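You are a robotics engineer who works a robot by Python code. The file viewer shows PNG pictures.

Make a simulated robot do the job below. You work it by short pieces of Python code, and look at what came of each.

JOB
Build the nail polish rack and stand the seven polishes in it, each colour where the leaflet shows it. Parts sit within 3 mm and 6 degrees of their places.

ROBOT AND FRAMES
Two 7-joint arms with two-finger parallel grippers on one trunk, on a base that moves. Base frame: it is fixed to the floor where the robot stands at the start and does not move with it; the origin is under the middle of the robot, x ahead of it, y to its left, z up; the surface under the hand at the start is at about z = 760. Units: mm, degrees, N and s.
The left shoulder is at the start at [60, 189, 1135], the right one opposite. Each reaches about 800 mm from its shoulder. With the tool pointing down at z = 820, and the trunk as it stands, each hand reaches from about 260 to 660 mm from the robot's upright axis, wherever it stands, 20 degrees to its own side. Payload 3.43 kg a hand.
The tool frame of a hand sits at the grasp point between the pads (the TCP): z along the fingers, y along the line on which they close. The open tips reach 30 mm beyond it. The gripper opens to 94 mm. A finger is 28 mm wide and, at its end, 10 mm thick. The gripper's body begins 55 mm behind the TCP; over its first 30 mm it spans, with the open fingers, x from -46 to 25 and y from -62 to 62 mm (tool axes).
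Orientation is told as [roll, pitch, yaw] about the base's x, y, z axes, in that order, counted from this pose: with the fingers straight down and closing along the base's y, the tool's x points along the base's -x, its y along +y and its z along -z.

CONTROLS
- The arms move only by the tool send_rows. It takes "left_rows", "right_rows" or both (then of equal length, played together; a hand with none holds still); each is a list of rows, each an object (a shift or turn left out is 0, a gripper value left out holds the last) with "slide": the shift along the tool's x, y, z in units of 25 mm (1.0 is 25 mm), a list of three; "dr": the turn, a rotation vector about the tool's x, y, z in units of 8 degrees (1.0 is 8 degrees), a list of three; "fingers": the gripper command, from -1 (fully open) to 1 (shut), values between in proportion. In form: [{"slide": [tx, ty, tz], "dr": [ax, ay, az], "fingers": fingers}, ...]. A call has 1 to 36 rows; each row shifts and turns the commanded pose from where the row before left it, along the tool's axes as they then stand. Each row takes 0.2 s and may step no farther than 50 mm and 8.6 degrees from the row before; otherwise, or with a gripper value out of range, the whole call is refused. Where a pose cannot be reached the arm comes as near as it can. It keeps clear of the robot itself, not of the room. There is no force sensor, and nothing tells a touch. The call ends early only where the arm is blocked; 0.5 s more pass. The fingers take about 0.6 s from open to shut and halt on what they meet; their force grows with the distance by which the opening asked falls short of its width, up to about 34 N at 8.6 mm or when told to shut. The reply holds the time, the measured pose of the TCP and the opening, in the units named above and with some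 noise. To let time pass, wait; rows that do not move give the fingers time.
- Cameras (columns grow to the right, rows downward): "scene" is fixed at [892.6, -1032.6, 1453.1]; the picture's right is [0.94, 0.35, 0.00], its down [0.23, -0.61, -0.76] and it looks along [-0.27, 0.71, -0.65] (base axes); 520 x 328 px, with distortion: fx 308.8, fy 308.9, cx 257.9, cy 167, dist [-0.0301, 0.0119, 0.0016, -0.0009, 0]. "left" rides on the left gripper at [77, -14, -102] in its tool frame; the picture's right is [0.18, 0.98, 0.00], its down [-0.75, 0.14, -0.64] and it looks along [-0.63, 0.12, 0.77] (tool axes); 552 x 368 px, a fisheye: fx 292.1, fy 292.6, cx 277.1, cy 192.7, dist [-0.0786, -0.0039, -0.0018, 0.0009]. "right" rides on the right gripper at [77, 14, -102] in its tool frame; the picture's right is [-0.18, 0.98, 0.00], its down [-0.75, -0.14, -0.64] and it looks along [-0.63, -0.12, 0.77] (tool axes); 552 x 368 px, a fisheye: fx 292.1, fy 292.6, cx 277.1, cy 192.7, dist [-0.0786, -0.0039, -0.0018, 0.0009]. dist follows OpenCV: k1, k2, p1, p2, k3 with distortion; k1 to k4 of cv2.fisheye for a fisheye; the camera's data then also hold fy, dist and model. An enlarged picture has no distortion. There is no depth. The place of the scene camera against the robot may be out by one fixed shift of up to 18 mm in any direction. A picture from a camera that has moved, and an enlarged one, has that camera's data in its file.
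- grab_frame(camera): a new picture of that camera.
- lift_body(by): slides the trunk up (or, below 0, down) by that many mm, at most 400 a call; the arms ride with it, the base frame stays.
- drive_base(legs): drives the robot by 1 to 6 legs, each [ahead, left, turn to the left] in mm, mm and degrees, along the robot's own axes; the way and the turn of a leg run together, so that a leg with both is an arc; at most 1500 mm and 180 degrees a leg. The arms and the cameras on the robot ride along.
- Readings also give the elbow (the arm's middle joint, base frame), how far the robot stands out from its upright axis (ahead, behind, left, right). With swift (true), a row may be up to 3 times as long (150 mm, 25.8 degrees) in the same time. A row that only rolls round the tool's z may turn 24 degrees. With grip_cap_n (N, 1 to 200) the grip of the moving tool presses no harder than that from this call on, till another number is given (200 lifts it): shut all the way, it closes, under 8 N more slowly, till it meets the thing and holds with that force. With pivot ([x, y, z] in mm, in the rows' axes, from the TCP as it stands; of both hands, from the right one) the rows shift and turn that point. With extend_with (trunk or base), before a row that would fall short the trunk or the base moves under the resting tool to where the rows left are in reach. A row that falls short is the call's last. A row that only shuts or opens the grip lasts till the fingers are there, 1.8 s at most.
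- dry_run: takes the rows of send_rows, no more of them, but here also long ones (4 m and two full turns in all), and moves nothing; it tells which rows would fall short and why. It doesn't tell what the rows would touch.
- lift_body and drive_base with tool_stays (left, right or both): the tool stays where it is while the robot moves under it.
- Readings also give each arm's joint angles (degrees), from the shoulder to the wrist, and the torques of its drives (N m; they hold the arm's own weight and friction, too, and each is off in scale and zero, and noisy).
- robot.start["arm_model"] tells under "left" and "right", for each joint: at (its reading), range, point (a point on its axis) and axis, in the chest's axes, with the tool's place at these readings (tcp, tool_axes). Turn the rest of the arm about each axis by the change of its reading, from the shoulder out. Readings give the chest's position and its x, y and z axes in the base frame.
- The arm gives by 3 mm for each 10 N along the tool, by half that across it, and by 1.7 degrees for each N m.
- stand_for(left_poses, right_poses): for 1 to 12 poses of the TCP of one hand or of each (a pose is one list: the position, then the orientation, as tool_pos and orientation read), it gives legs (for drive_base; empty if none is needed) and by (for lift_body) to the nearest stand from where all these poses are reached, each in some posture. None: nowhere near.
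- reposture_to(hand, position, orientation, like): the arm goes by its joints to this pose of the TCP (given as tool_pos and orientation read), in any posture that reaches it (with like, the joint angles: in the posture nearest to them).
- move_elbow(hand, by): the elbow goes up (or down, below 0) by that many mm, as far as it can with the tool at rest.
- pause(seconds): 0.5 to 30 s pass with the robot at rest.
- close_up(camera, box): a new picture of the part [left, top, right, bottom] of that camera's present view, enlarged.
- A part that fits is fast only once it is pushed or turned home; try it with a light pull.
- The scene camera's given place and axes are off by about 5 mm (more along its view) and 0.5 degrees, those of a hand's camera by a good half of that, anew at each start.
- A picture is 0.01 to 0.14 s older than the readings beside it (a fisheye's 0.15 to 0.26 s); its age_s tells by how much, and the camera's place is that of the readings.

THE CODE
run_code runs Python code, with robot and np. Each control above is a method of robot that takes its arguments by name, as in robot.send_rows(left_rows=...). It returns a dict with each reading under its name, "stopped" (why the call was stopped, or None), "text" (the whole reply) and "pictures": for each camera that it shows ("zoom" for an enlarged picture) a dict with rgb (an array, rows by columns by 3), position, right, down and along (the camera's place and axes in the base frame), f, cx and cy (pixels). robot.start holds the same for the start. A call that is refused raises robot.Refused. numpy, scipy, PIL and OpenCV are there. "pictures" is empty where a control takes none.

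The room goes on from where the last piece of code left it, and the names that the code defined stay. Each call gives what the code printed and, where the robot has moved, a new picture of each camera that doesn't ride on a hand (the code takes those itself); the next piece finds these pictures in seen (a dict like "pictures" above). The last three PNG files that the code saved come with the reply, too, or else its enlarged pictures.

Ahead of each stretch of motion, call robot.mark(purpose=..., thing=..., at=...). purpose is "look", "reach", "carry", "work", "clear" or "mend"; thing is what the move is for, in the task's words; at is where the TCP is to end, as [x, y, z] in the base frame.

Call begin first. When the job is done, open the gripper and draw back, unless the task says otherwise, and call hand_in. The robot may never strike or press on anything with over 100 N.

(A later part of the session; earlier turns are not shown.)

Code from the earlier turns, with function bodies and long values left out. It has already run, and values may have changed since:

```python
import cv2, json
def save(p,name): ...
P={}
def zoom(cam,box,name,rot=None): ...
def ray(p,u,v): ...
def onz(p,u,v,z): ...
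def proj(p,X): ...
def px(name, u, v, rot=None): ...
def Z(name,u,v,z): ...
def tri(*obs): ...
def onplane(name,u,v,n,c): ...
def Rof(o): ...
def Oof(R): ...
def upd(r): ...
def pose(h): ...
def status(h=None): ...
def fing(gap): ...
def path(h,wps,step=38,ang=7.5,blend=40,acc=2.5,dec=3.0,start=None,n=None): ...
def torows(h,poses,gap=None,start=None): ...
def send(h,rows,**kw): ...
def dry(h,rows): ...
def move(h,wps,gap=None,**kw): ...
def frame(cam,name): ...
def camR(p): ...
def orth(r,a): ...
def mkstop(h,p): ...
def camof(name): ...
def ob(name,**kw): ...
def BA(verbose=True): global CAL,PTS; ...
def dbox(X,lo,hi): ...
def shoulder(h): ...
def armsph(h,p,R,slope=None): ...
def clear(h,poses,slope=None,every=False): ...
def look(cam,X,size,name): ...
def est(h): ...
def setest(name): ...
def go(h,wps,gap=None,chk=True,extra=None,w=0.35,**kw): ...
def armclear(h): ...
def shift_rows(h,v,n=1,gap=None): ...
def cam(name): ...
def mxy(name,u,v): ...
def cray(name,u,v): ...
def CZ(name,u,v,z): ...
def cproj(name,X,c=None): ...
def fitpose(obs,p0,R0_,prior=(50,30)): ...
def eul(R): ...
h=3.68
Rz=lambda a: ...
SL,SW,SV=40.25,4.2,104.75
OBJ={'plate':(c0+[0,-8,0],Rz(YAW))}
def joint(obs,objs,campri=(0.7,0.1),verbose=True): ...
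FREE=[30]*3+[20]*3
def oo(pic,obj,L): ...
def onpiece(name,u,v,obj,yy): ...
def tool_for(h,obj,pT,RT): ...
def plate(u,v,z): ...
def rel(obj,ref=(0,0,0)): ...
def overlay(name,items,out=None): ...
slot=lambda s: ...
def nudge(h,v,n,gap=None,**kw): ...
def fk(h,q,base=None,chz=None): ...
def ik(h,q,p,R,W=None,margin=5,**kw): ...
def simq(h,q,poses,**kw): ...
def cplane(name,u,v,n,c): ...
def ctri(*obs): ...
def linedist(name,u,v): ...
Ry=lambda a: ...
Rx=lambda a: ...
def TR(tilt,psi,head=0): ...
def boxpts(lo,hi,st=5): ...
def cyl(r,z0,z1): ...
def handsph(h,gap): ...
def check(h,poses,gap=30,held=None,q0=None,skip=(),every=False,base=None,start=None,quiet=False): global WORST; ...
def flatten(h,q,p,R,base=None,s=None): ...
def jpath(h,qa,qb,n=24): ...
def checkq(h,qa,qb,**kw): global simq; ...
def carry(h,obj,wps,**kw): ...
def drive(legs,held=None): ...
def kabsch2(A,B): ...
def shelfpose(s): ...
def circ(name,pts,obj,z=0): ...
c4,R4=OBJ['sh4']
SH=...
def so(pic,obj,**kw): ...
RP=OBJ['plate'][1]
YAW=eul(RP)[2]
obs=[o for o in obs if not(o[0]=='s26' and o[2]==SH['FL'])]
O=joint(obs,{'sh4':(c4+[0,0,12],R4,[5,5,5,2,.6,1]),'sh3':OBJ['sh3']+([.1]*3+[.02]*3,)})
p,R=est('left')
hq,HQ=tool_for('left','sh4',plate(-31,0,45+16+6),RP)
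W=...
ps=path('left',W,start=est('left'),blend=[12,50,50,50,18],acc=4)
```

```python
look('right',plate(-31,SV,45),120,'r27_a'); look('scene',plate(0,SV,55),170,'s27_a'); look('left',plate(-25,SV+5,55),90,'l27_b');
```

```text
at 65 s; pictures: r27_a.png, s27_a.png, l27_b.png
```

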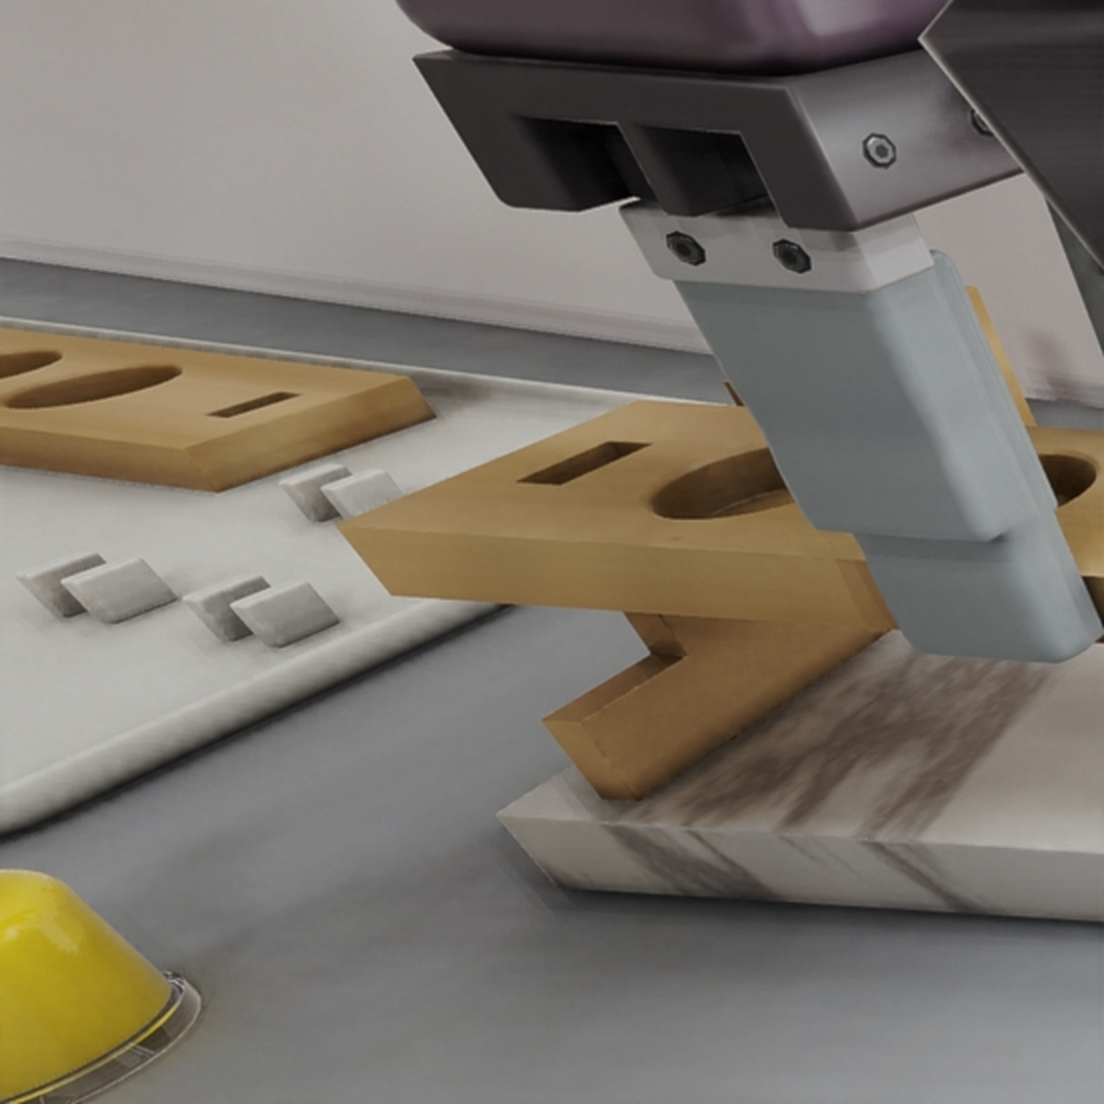

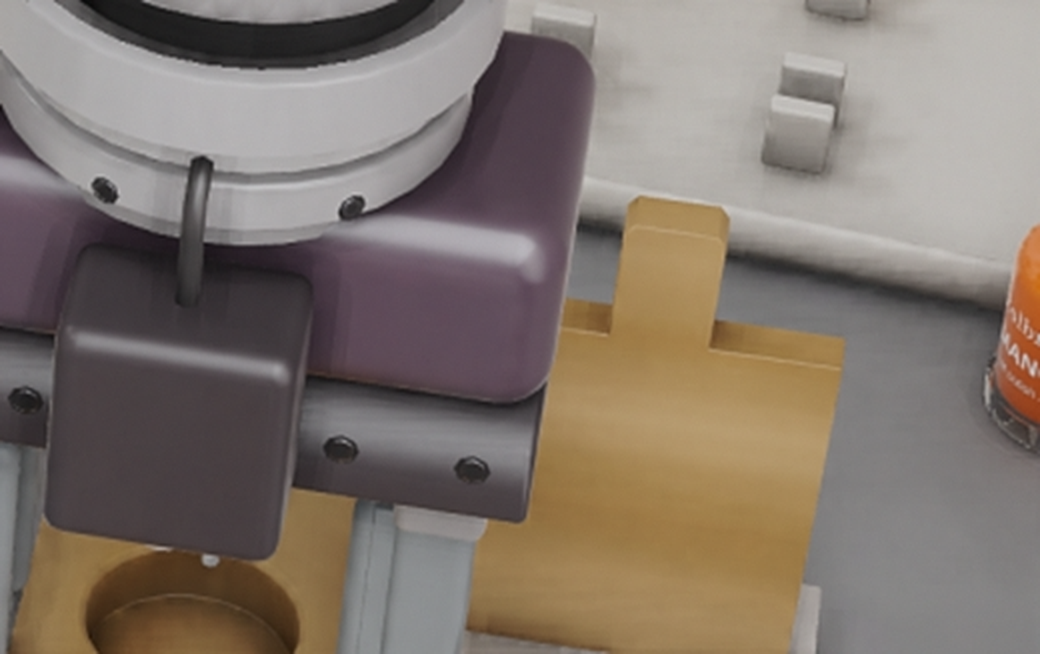

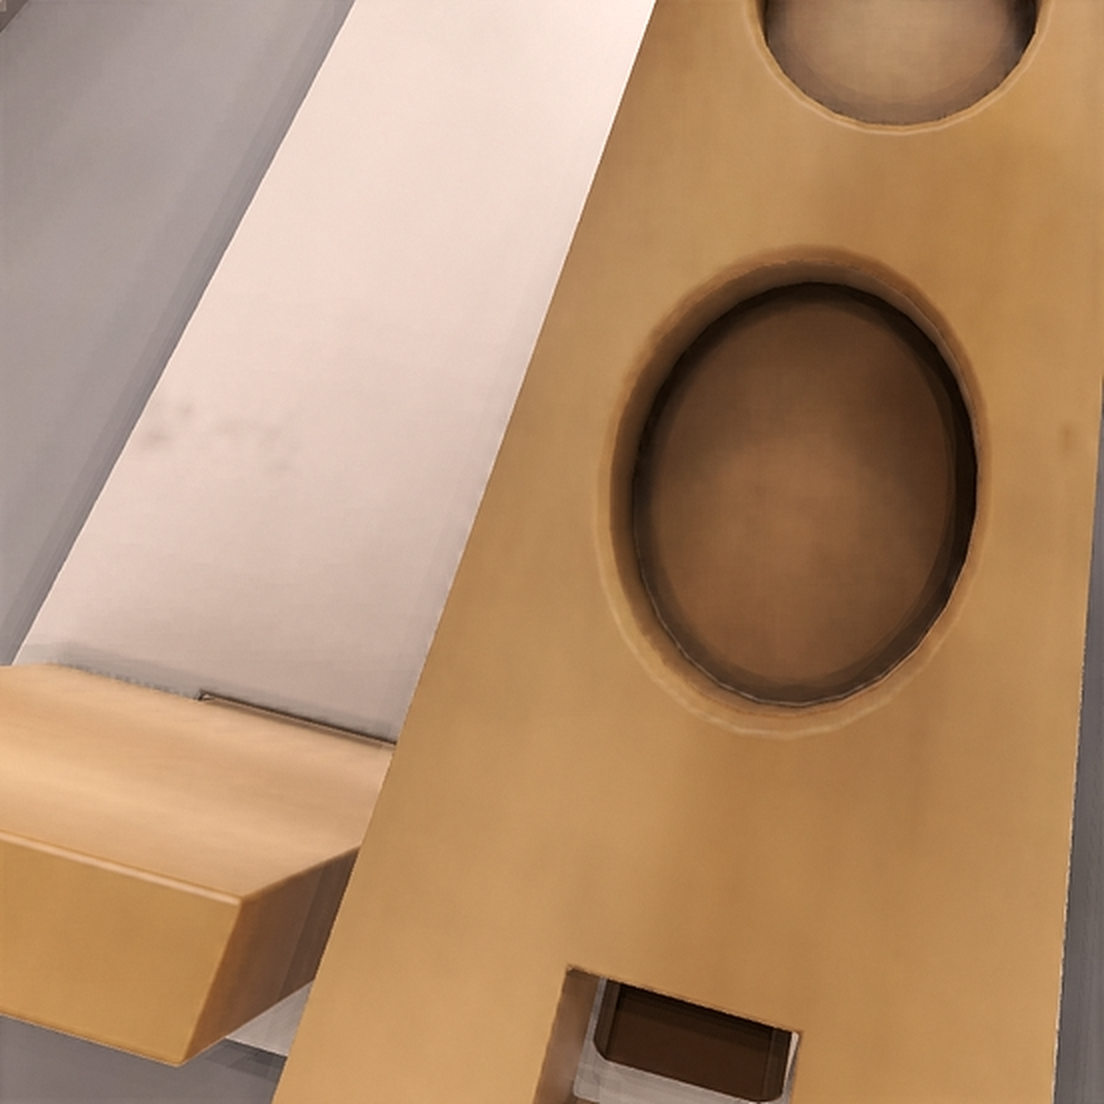

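```python
TH=15.6
def pl(pic,**kw): return [(pic,'plate',k,q) for k,q in kw.items()]
STAT=pl('s23_b',FR=(69,506),BR=(790,646))+pl('s7_a',FL=(76,340),BL=(843,458),s1fr=(200,456),s1br=(682,532))+pl('s19_b',FR=(27,488),BR=(841,642),s2fr=(199,439),s2br=(691,533))
STAT+=oo('s27_b','b',[((-60,-h,0),(177,567)),((-60,-h,21.4),(181,474)),((-60,h,21.4),(190,435)),((-38.8,-h,21.4),(326,500)),((-23,-h,21.4),(436,519)),((0,-h,21.4),(600,550)),((0,-h,67.4),(626,341)),((0,h,67.4),(635,299)),((23,-h,67.4),(796,371)),((38.8,-h,67.4),(913,391))])
STAT+=oo('s27_a','a',[((23,-h,67.4),(609,334)),((38.8,-h,67.4),(709,348)),((60,-h,67.4),(841,368)),((60,h,67.4),(845,337))])+oo('s23','a',[((-60,-h,0),(344,165)),((0,-h,67.4),(537,43)),((0,-h,21.4),(523,145))])
obs=STAT+pl('r27_b',FR=(727,1067))+pl('r27_a',FL=(496,815))
obs+=oo('r27_b','b',[((-60,h,21.4),(499,879)),((-60,-h,21.4),(570,882)),((-60,h,0),(526,1017)),((-60,-h,0),(594,1021)),((-38.8,h,21.4),(565,744)),((-38.8,-h,21.4),(633,747))])
obs+=oo('r27_a','a',[((-60,h,21.4),(541,720)),((-60,-h,21.4),(580,722)),((-60,h,0),(601,798)),((-60,-h,0),(639,800)),((-38.8,-h,21.4),(684,656))])
obs+=oo('l27_a','a',[((0,-h,67.4),(277,906)),((0,h,67.4),(241,1011)),((23,-h,67.4),(94,856)),((23,h,67.4),(48,953))])+pl('l27_a',s1br=(255,772))
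obs+=so('s27_b','sh4',FR=(189,342),BR=(565,414),nFL=(341,249),nBL=(462,270),nBR=(451,322),nFR=(329,299))+oo('s27_b','sh4',[((-25.9,-121.4,-TH),(182,416)),((25.9,-121.4,-TH),(555,488))])
obs+=so('r27_b','sh4',FR=(647,554),nFL=(494,440),nFR=(583,446),nBL=(554,356))+oo('r27_b','sh4',[((-25.9,-121.4,-TH),(662,678))])
obs+=so('r27_a','sh4',FL=(335,527),BL=(639,401),fFL=(517,483),fFR=(560,485),fBL=(610,441),fBR=(652,443))+oo('r27_a','sh4',[((-25.9,121.4,-TH),(390,596))])
obs+=so('l27_a','sh4',fBR=(488,947),fFR=(637,990),fBL=(454,1082))
SEAT=[.4,.4,.1,.4,.05,.3]
def rackfit(obs,obj):
    RP=OBJ['plate'][1]
    O=joint(obs,{'plate':OBJ['plate']+([1,1,.05,.01,.01,.5],),'a':(plate(0,SV,0),RP,SEAT),'b':(plate(0,-SV,0),RP,SEAT),obj:OBJ[obj]+(FREE,)}); OBJ.update(O); rel('a',(0,SV,0)); rel('b',(0,-SV,0))
def holes(obj,u,ztop):
    RP=OBJ['plate'][1]; W=lambda k,m:OBJ[k][0]+OBJ[k][1]@np.array(m,float)
    dA=RP.T@(W(obj,(0,104.9,-TH))-W('a',(u,0,ztop))); dB=RP.T@(W(obj,(0,-104.9,-TH))-W('b',(u,0,ztop)))
    with np.printoptions(precision=2): print('hole - tab top: left',dA,'right',dB,'angles',eul(RP.T@OBJ[obj][1]))
    return dA,dB
rackfit(obs,'sh4'); setest('l27_a'); dA,dB=holes('sh4',-30.9,45)
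```

```text
rms px 1.5 [('s19_b', 's2fr', array([-4. , -1.8])), ('r27_b', (-8.45, -100.5, 0), array([4.1, 0.1])), ('l27_a', (8.45, 100.5, 0), array([-0.2,  3.8])), ('l27_a', (8.45, 109.3, 0), array([ 1.9, -5. ]))]
plate [ 802.5  -419.12  783.6 ] [ 0.01 -0.    7.44] sd [0.11 0.14 0.05 0.01 0.01 0.05]
a [ 789.23 -314.67  783.67] [-0.42  0.06  7.68] sd [0.14 0.34 0.1  0.32 0.05 0.2 ]
b [ 815.9  -522.65  783.69] [-0.03  0.01  7.49] sd [0.1  0.22 0.11 0.24 0.05 0.17]
sh4 [ 770.58 -422.34  848.76] [0.   0.12 7.28] sd [0.12 0.16 0.2  0.08 0.28 0.06]
a in plate frame, less aim: [0.37 0.54 0.06] angles [-0.42  0.06  0.24]
b in plate frame, less aim: [-0.12  0.36  0.09] angles [-0.03  0.01  0.04]
hole - tab top: left [-1.31  0.36  4.47] right [-1.4   0.45  4.47] angles [-0.    0.12 -0.17]
at 65 s; pictures: none, as the robot has not moved
```

```python
RP=OBJ['plate'][1]; d=RP@[1.35,-0.4,-2.5]; nudge('left',d,2); OBJ['sh4']=(OBJ['sh4'][0]+d,OBJ['sh4'][1])
look('scene',plate(-25,-SV,50),150,'s28_b'); look('right',plate(-31,-SV,45),110,'r28_b'); look('left',plate(-31,75,55),130,'l28_a');
```

```text
reading - aim [-1.31  0.76  0.06] [0.03 0.01 0.02]
t 66.1 stopped None base [276.2, -440.5, 0.2] chest [278.6, -444.5, 1137.7]
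left [770.8, -422.8, 863.6] [-0.1, 0.3, -82.8] gap 51.8 q [-21.4, 43.1, 32.7, 65.7, -0.5, 38.8, -61.1] elbow [588.5, -354.5, 1259.3] tau [0.69, -20.94, -9.23, -4.09, -0.04, -0.12, 0.32]
at 66 s; pictures: scene, s28_b.png, r28_b.png, l28_a.png
```

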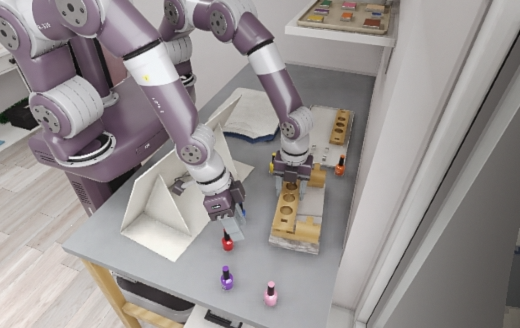

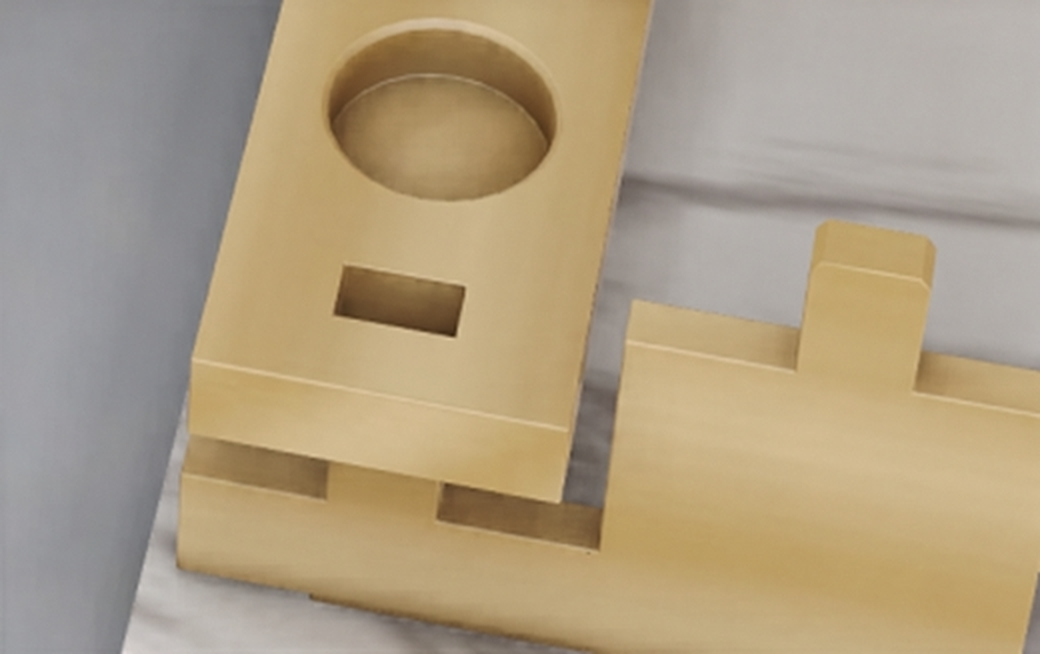

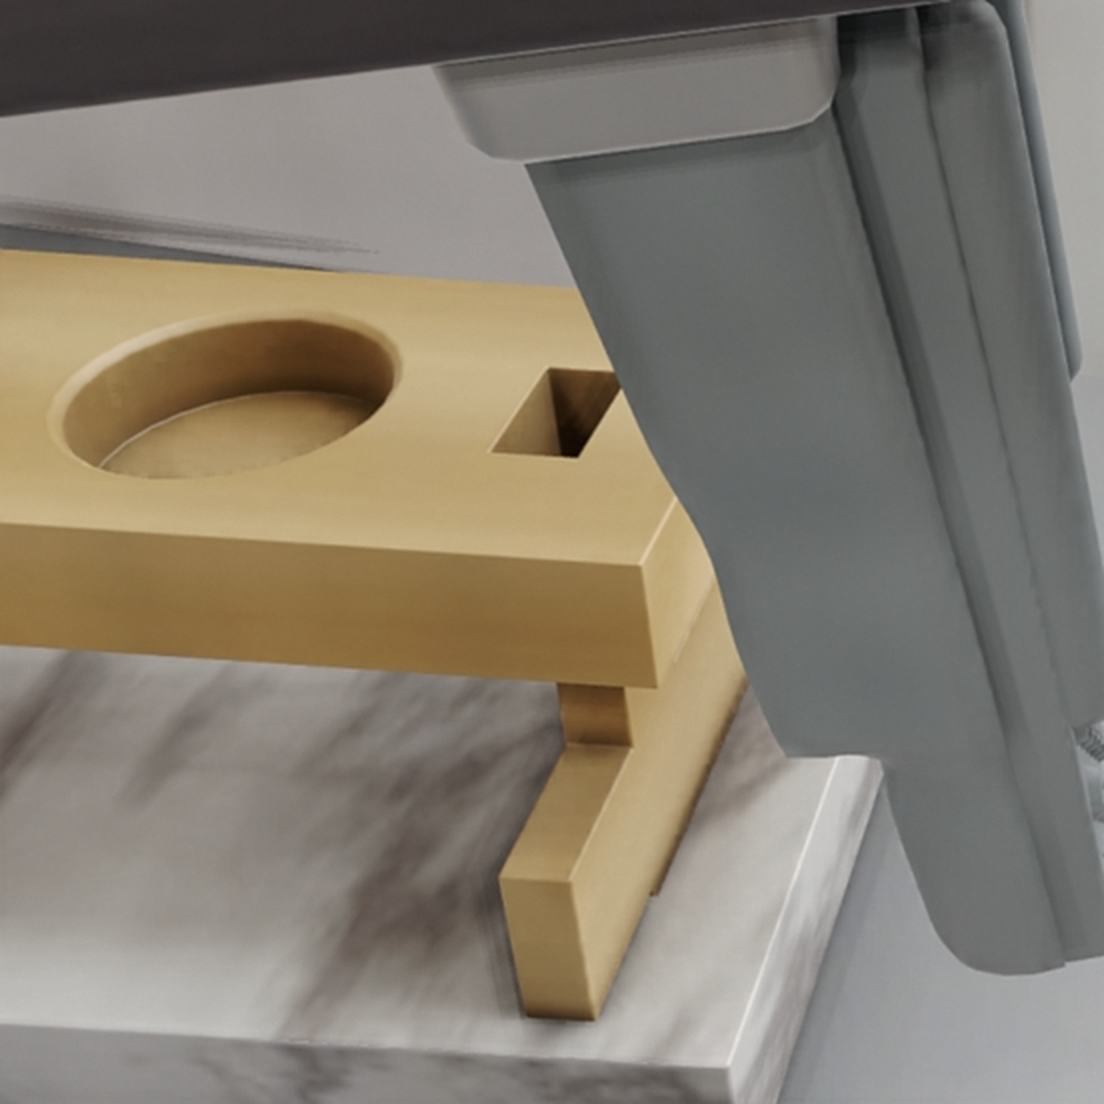

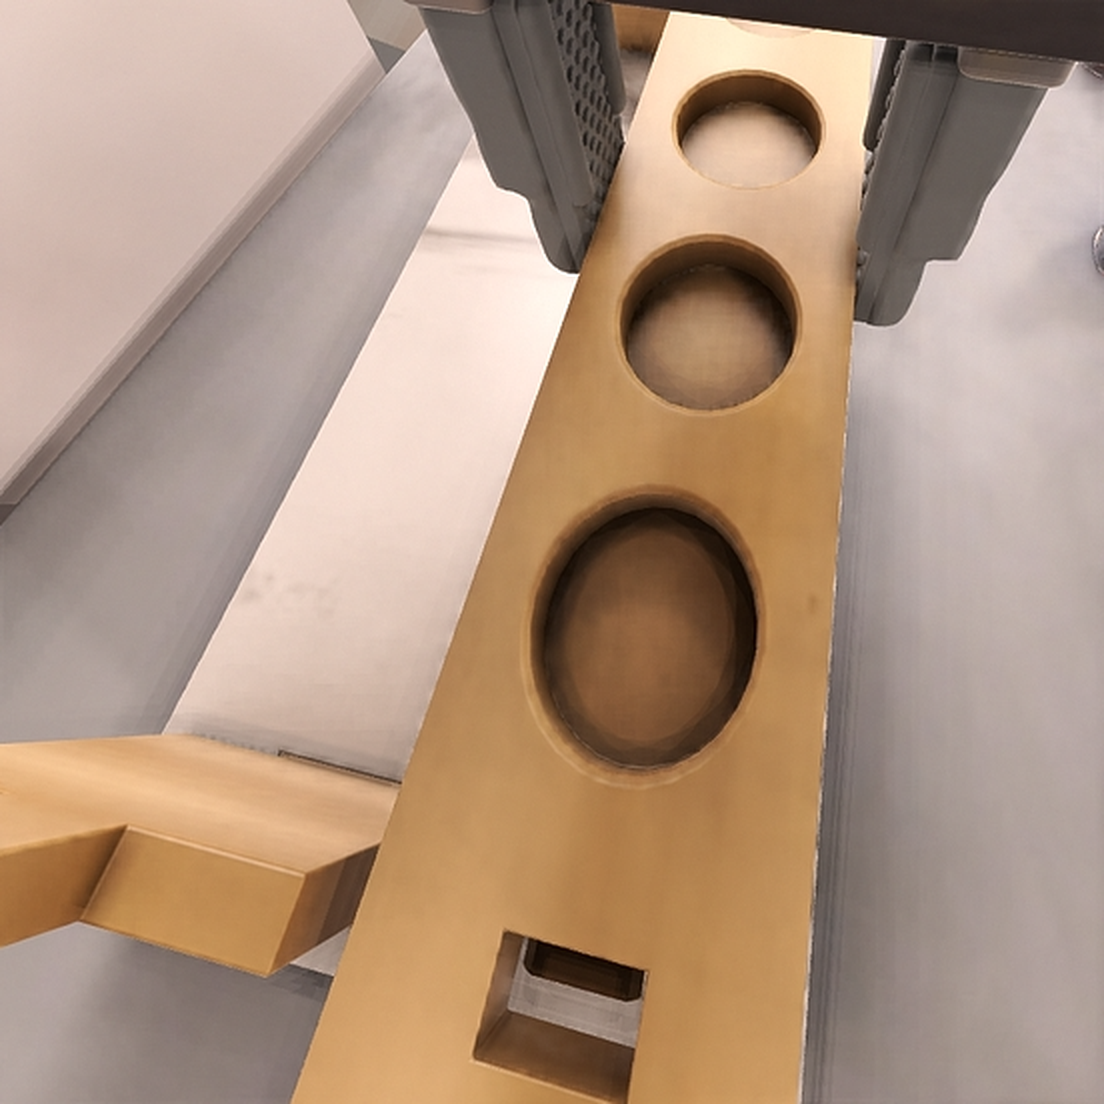

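```python
def delta(pairs,X):
    A=[];b=[]
    for name,dq in pairs:
        J=np.stack([cproj(name,X+e)[0]-cproj(name,X)[0] for e in OBJ['plate'][1].T],1); A.append(J); b+=list(dq)
    s=np.linalg.lstsq(np.vstack(A),np.array(b,float),rcond=None); return s[0],s[1]
X=OBJ['sh4'][0]+OBJ['sh4'][1]@[-15,-110,0]
dd,res_=delta([('s27_b',(4.3,15)),('r27_b',(-5.5,11.5))],X); print(dd,res_,'left',dA+dd,'right',dB+dd)
```

```text
[ 0.8  0.8 -2.5] [68.3] left [-0.5  1.1  1.9] right [-0.6  1.2  1.9]
at 66 s; pictures: none, as the robot has not moved
```

```python
look('scene',plate(-25,-SV,50),150,'s28_c'); look('right',plate(-31,-SV,45),110,'r28_c')
def track(n0,n1,pts,w=22):
    a=cv2.imread(n0+'.png',0).astype(np.float32); b=cv2.imread(n1+'.png',0).astype(np.float32); out=[]
    for u,v in pts:
        T=a[v-w:v+w+1,u-w:u+w+1]; s=40; y0,x0=max(0,v-w-s),max(0,u-w-s); M=cv2.matchTemplate(b[y0:v+w+s+1,x0:u+w+s+1],T,cv2.TM_CCOEFF_NORMED); _,mx,_,(i,j)=cv2.minMaxLoc(M)
        sub=lambda l,c,r:(l-r)/(2*(l-2*c+r))
        out.append((round(float(x0+i+w-u+sub(*M[j,i-1:i+2])),1),round(float(y0+j+w-v+sub(*M[j-1:j+2,i])),1),round(mx,2)))
    return out
for n in['s28_b','s28_c']: print(n,track('s27_b',n,[(341,249),(462,270),(451,322),(189,342),(177,567),(635,299)]))
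for n in['r28_b','r28_c']: print(n,track('r27_b',n,[(647,554),(494,440),(583,446),(554,356),(570,882),(727,1067)]))
print([P[n]['f'] for n in('r27_b','r28_b','r28_c','s27_b','s28_b')])
for name in ['s27_b','r27_b']: print(name,np.stack([cproj(name,X+e)[0]-cproj(name,X)[0] for e in OBJ['plate'][1].T],1))
```

```text
s28_b [(4.3, 15.4, 0.99), (4.5, 15.5, 0.99), (4.5, 15.6, 0.99), (5.0, 15.8, 0.99), (-0.1, 0.2, 1.0), (-0.4, -0.2, 0.99)]
s28_c [(4.3, 15.4, 0.99), (4.5, 15.5, 0.99), (4.5, 15.7, 0.99), (5.0, 15.8, 1.0), (-0.1, 0.2, 1.0), (-0.3, -0.1, 0.99)]
r28_b [(-5.5, 12.0, 1.0), (-4.3, 11.7, 0.99), (-4.7, 11.9, 1.0), (-4.5, 11.8, 1.0), (0.6, 0.1, 1.0), (0.5, -0.0, 1.0)]
r28_c [(-5.5, 12.0, 1.0), (-4.3, 11.8, 0.99), (-4.7, 11.9, 1.0), (-4.5, 11.8, 1.0), (0.6, 0.1, 1.0), (0.5, 0.1, 1.0)]
[1107.1, 1107.1, 1107.1, 2803.5, 2803.5]
s27_b [[ 7.2  1.3  0.3]
 [ 1.3 -5.5 -4.7]]
r27_b [[ 3.3 -9.7 -1.2]
 [-5.5 -0.6 -7.9]]
at 66 s; pictures: s28_c.png, r28_c.png
```

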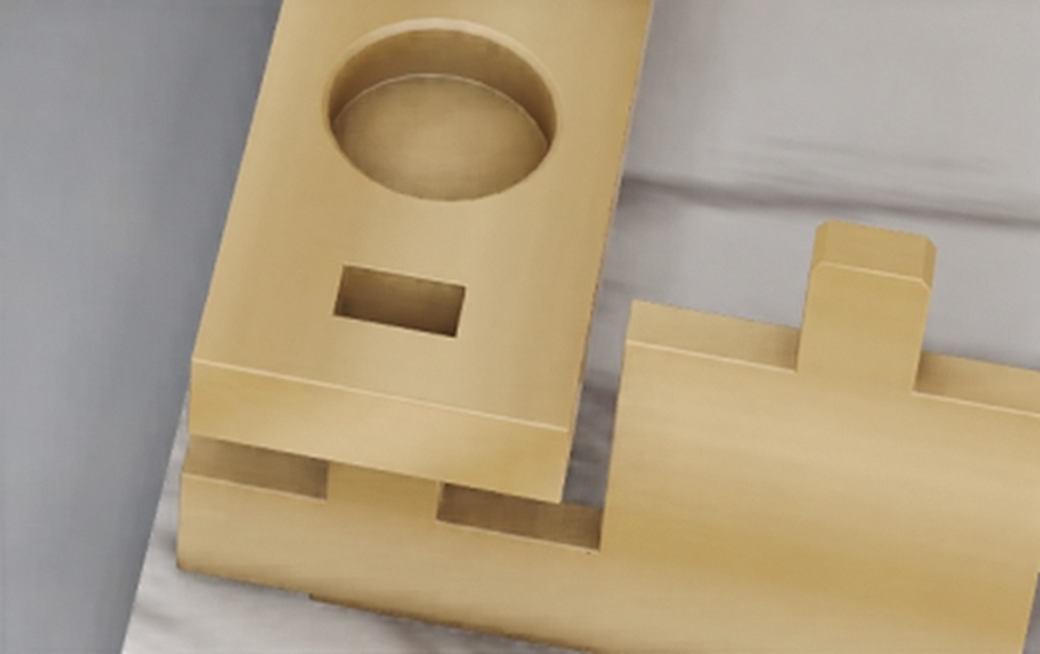

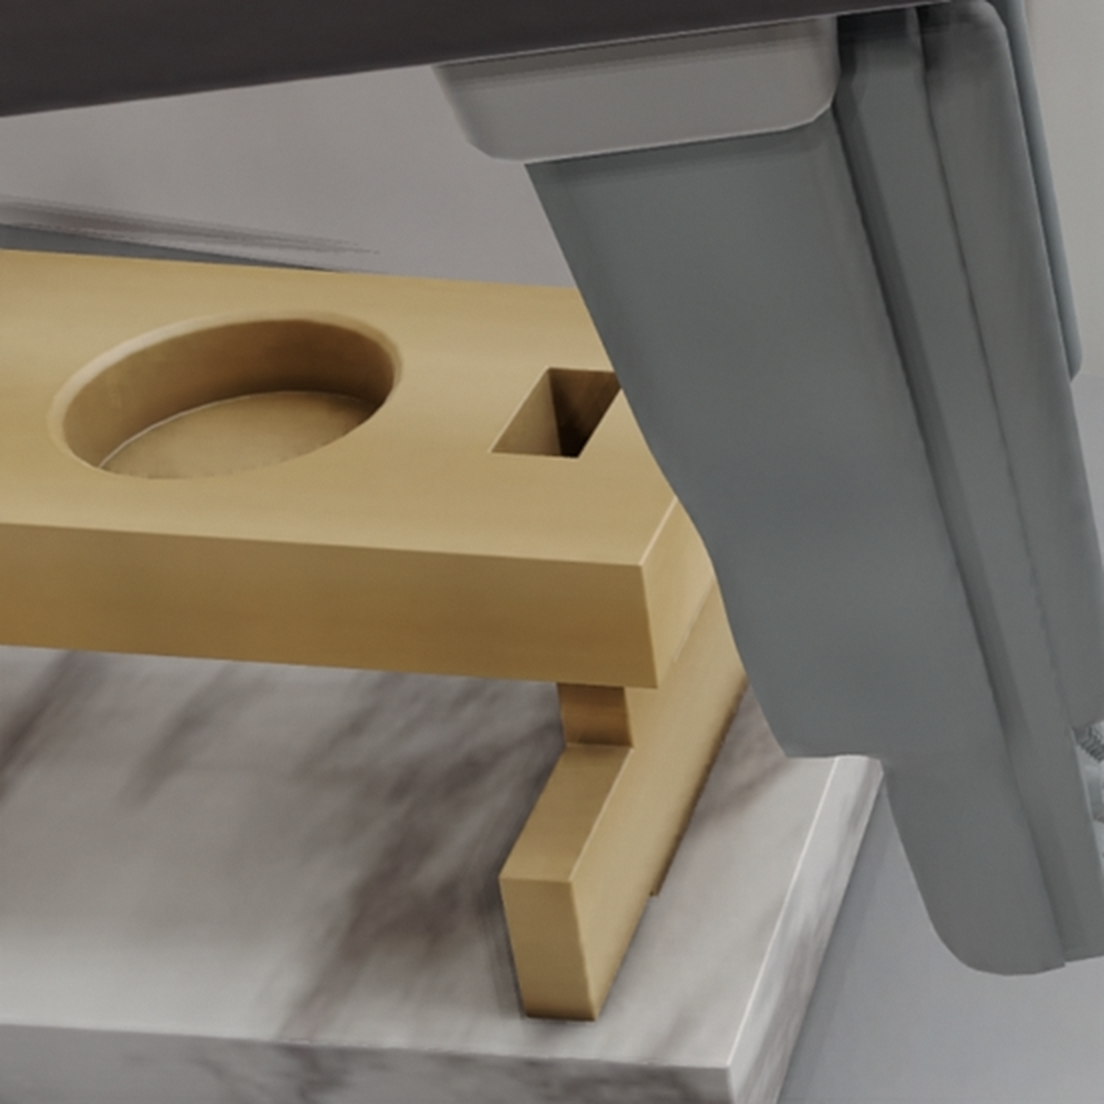

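```python
upd(robot.pause(seconds=0.5)); status('left')
look('scene',plate(-25,-SV,50),150,'s29_b'); look('right',plate(-31,-SV,45),110,'r29_b'); look('left',plate(-31,75,55),130,'l29_a')
print(track('s27_b','s29_b',[(341,249),(462,270),(451,322),(189,342),(177,567),(635,299)]))
print(track('r27_b','r29_b',[(647,554),(494,440),(583,446),(554,356),(570,882),(727,1067)]))
```

```text
t 66.6 stopped None base [276.2, -440.5, 0.2] chest [278.6, -444.5, 1137.7]
left [770.7, -422.8, 863.8] [-0.1, 0.3, -82.8] gap 51.8 q [-21.4, 43.0, 32.7, 65.7, -0.5, 38.7, -61.1] elbow [588.5, -354.5, 1259.3] tau [1.33, -20.57, -9.59, -4.37, 0.02, -0.01, 0.28]
[(4.2, 15.4, 0.99), (4.5, 15.3, 0.99), (4.5, 15.5, 0.99), (4.8, 15.6, 0.99), (-0.0, 0.0, 1.0), (-0.3, -0.2, 0.99)]
[(4.9, 15.3, 1.0), (6.0, 15.1, 1.0), (5.2, 15.1, 1.0), (5.0, 15.1, 1.0), (0.9, -0.1, 1.0), (0.8, -0.1, 1.0)]
at 67 s; pictures: scene, s29_b.png, r29_b.png, l29_a.png
```

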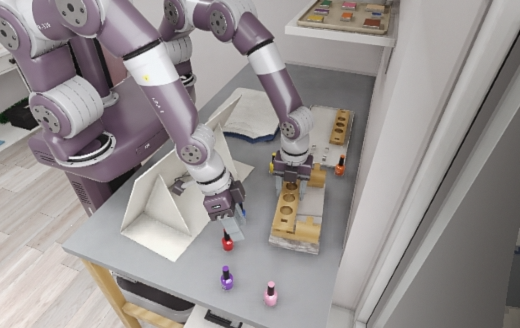

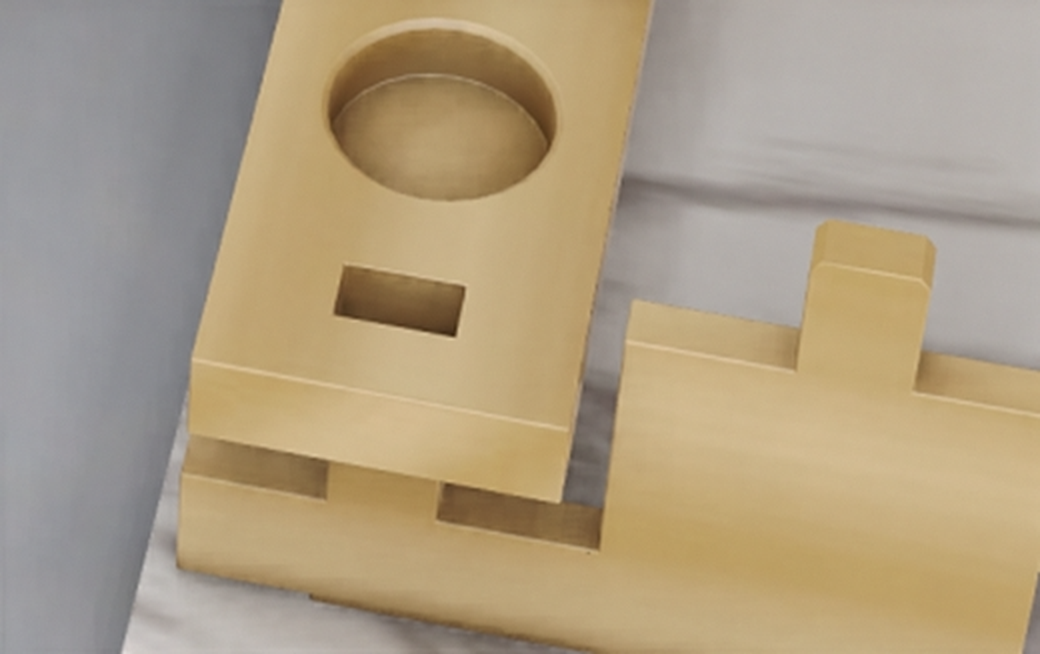

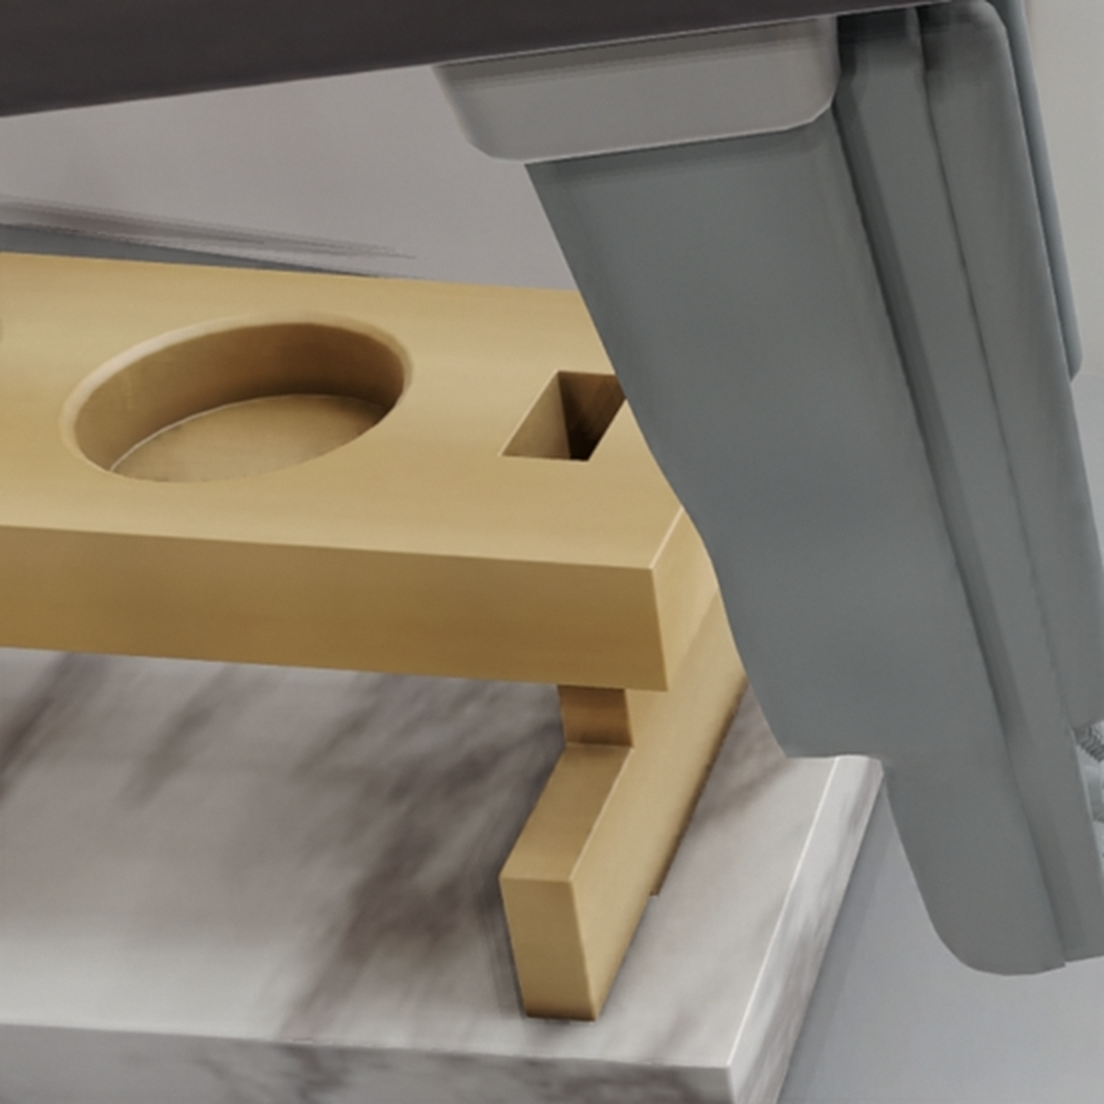

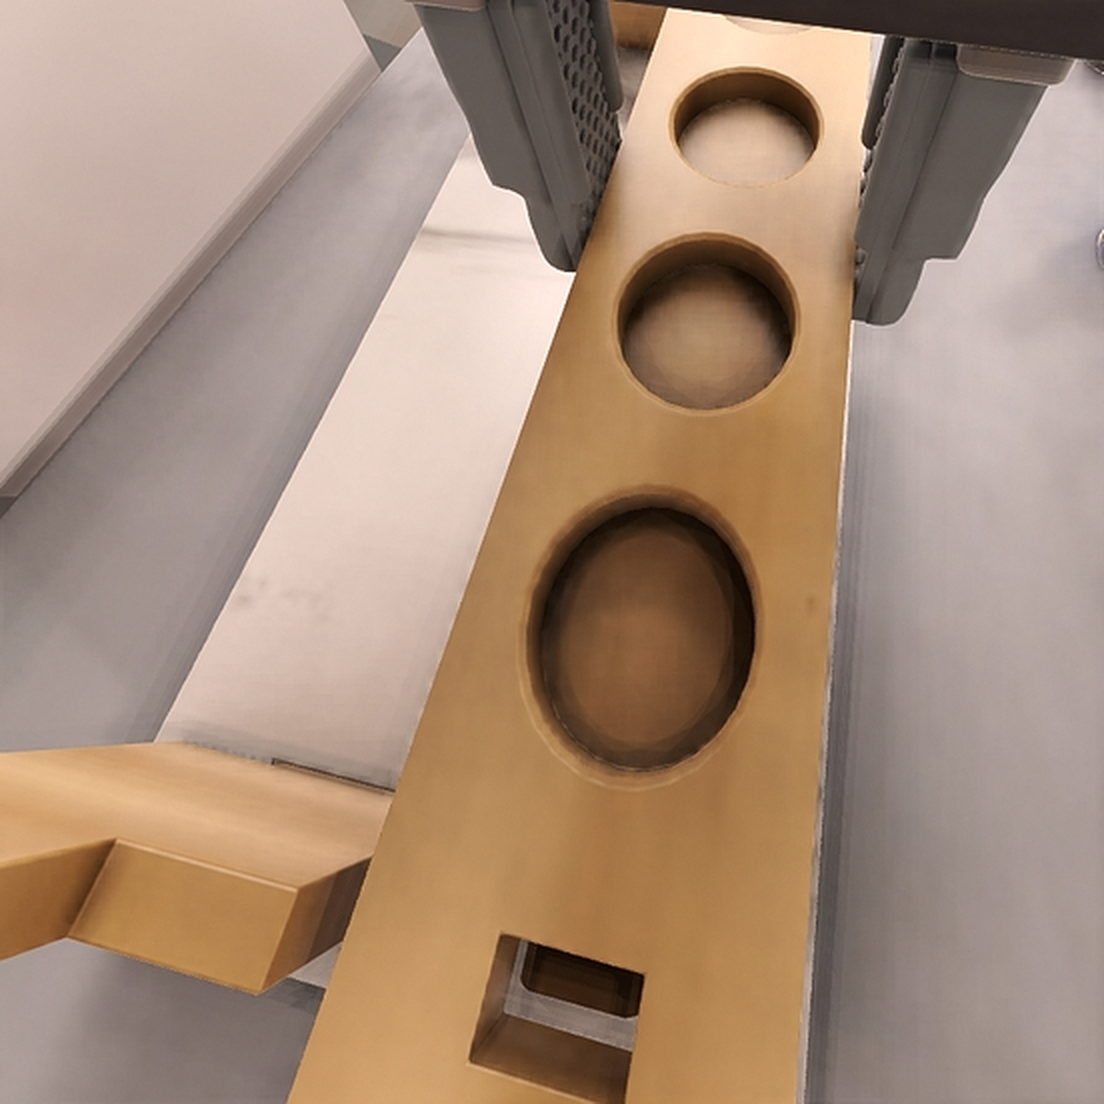

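```python
dd,res_=delta([('s27_b',(4.6,15.5)),('r27_b',(4.4,15.3))],X); 
with np.printoptions(precision=2): print(dd,res_,'left',dA+dd,'right',dB+dd)
e=(dA+dB)/2+dd; assert abs(e[0])<1.2 and abs(e[1])<1.0
RP=OBJ['plate'][1]
rows=shift_rows('left',RP@[-e[0],-e[1],-0.7],1)+shift_rows('left',[0,0,-6.3],6)+[{}]
send('left',rows); status('left'); print(pose('left')[0]-est('left')[0])
look('scene',plate(-25,-SV,50),150,'s30_b'); look('right',plate(-31,SV,45),120,'r30_a'); look('left',plate(-31,75,55),130,'l30_a')
print(track('s27_b','s30_b',[(177,567),(635,299)]),track('s29_b','s30_b',[(345,264),(193,357)]))
```

```text
[ 0.84  0.03 -2.65] [7.09] left [-0.47  0.39  1.81] right [-0.56  0.48  1.81]
t 68.3 stopped None base [276.2, -440.5, 0.2] chest [278.6, -444.5, 1137.7]
left [771.6, -423.2, 856.2] [-0.1, 0.3, -82.8] gap 51.8 q [-21.4, 44.0, 32.8, 65.2, -0.5, 38.2, -61.1] elbow [591.2, -355.4, 1253.8] tau [1.1, -20.88, -9.27, -4.03, 0.03, -0.07, 0.19]
[-1.1  0.7 -0.3]
[(2.9, 1.7, 0.96), (2.8, 0.5, 0.98)] [(0.9, 30.1, 0.99), (0.2, 10.7, 0.96)]
at 68 s; pictures: scene, s30_b.png, r30_a.png, l30_a.png
```

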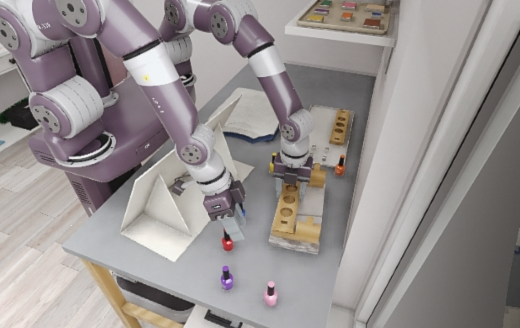

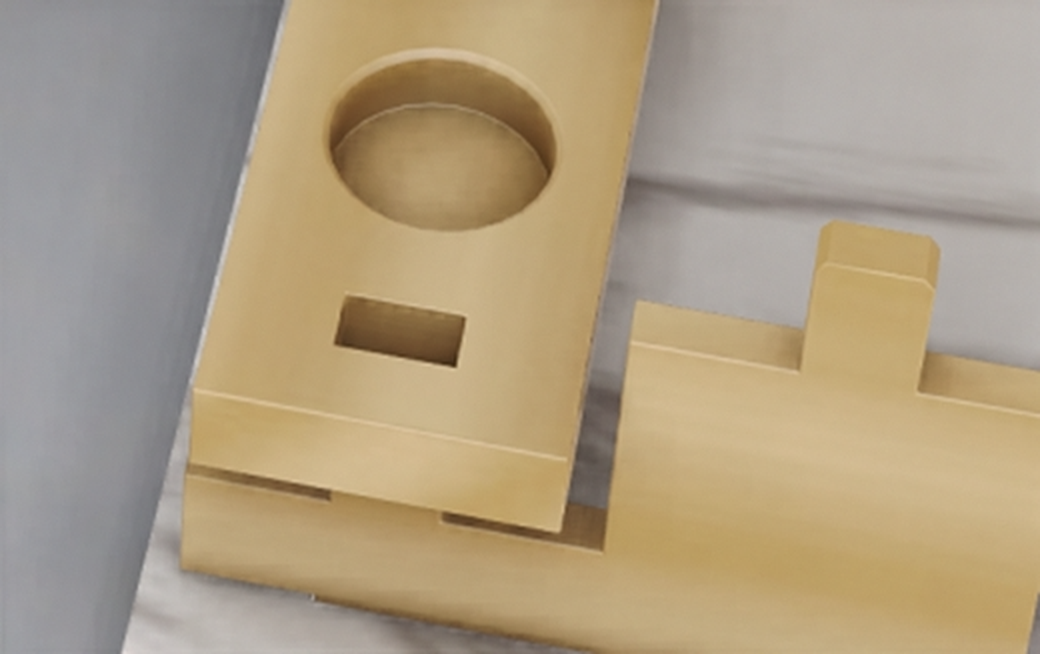

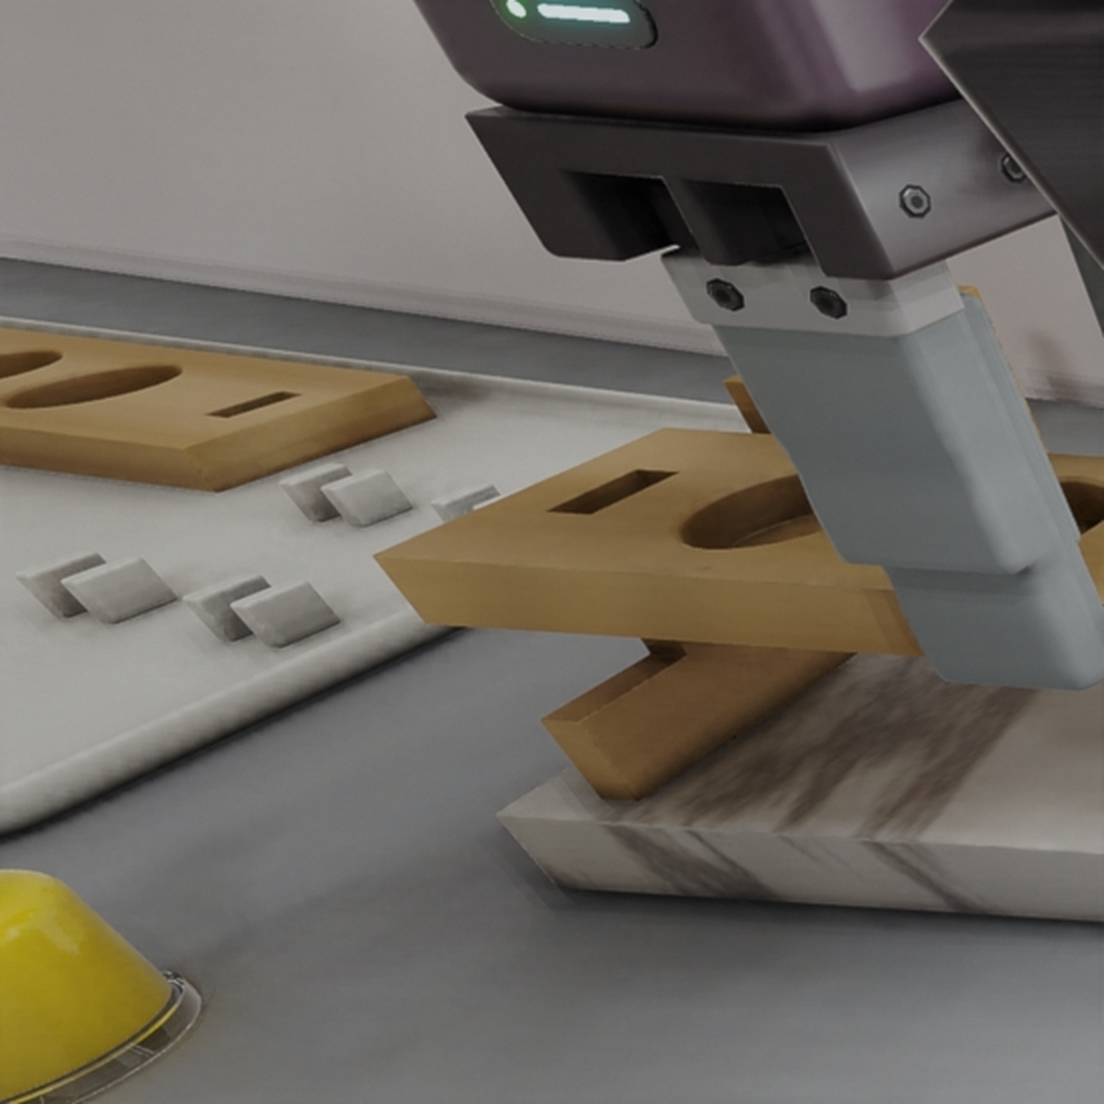

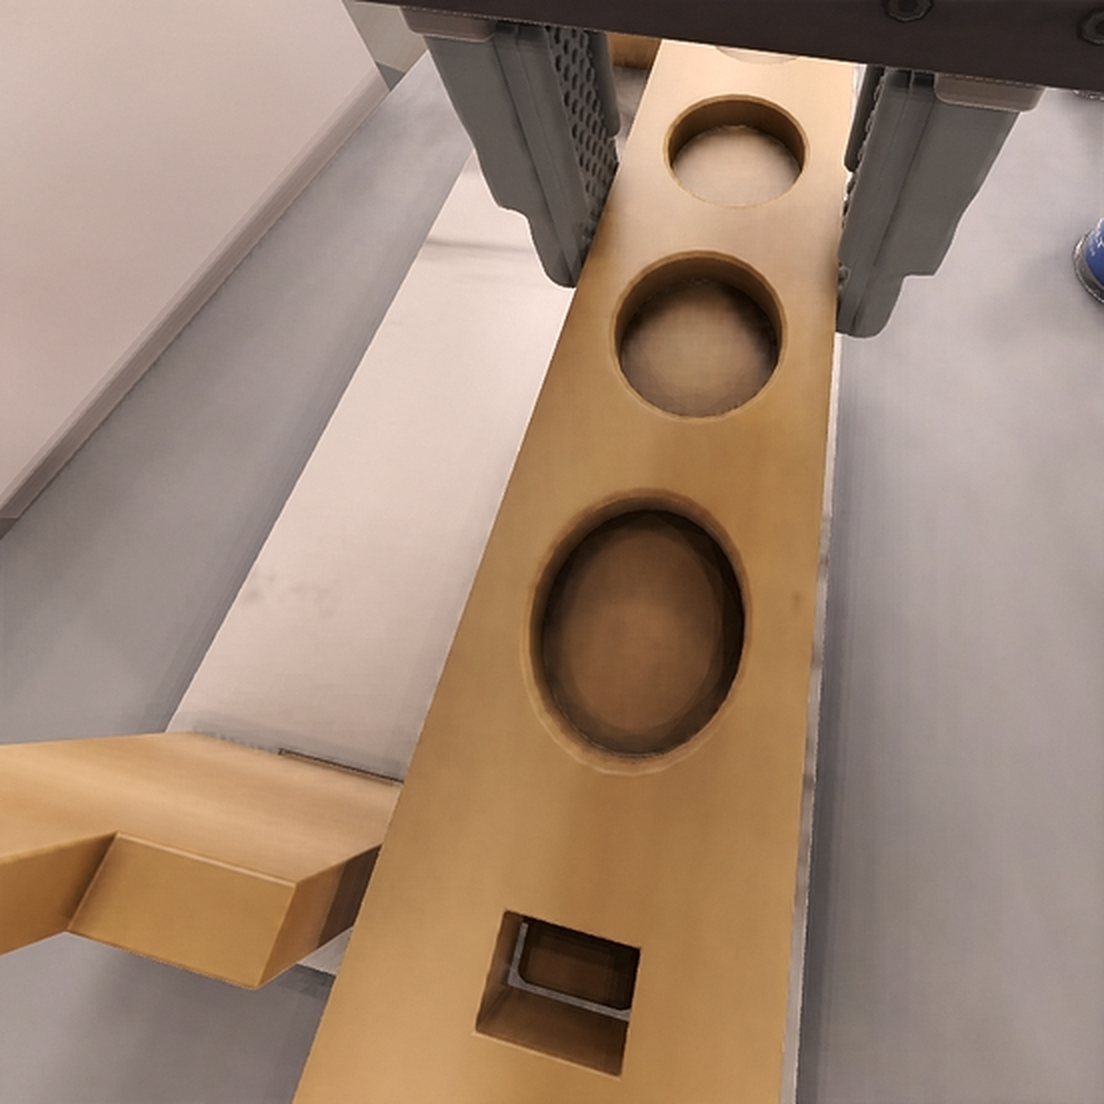

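```python
robot.mark(purpose='work',thing='lower shelf (press home)',at=(est('left')[0]-[0,0,18.4]).tolist())
send('left',shift_rows('left',[0,0,-16],5)+shift_rows('left',[0,0,-6.5],3)+[{}]); status('left'); print(pose('left')[0]-est('left')[0])
look('scene',plate(-25,-SV,40),150,'s31_b'); look('right',plate(-31,SV,35),120,'r31_a'); look('right',plate(-31,-SV,35),110,'r31_b');
```

```text
t 70.2 stopped None base [276.2, -440.5, 0.2] chest [277.0, -444.0, 1139.0]
left [773.6, -423.4, 838.6] [0.0, 0.4, -82.6] gap 51.8 q [-21.3, 47.0, 32.9, 63.4, -0.5, 36.8, -61.0] elbow [595.6, -357.1, 1243.6] tau [1.33, -14.6, -6.79, -3.55, -0.11, -0.31, 0.13]
[0.9 0.5 4.6]
at 70 s; pictures: scene, s31_b.png, r31_a.png, r31_b.png
```

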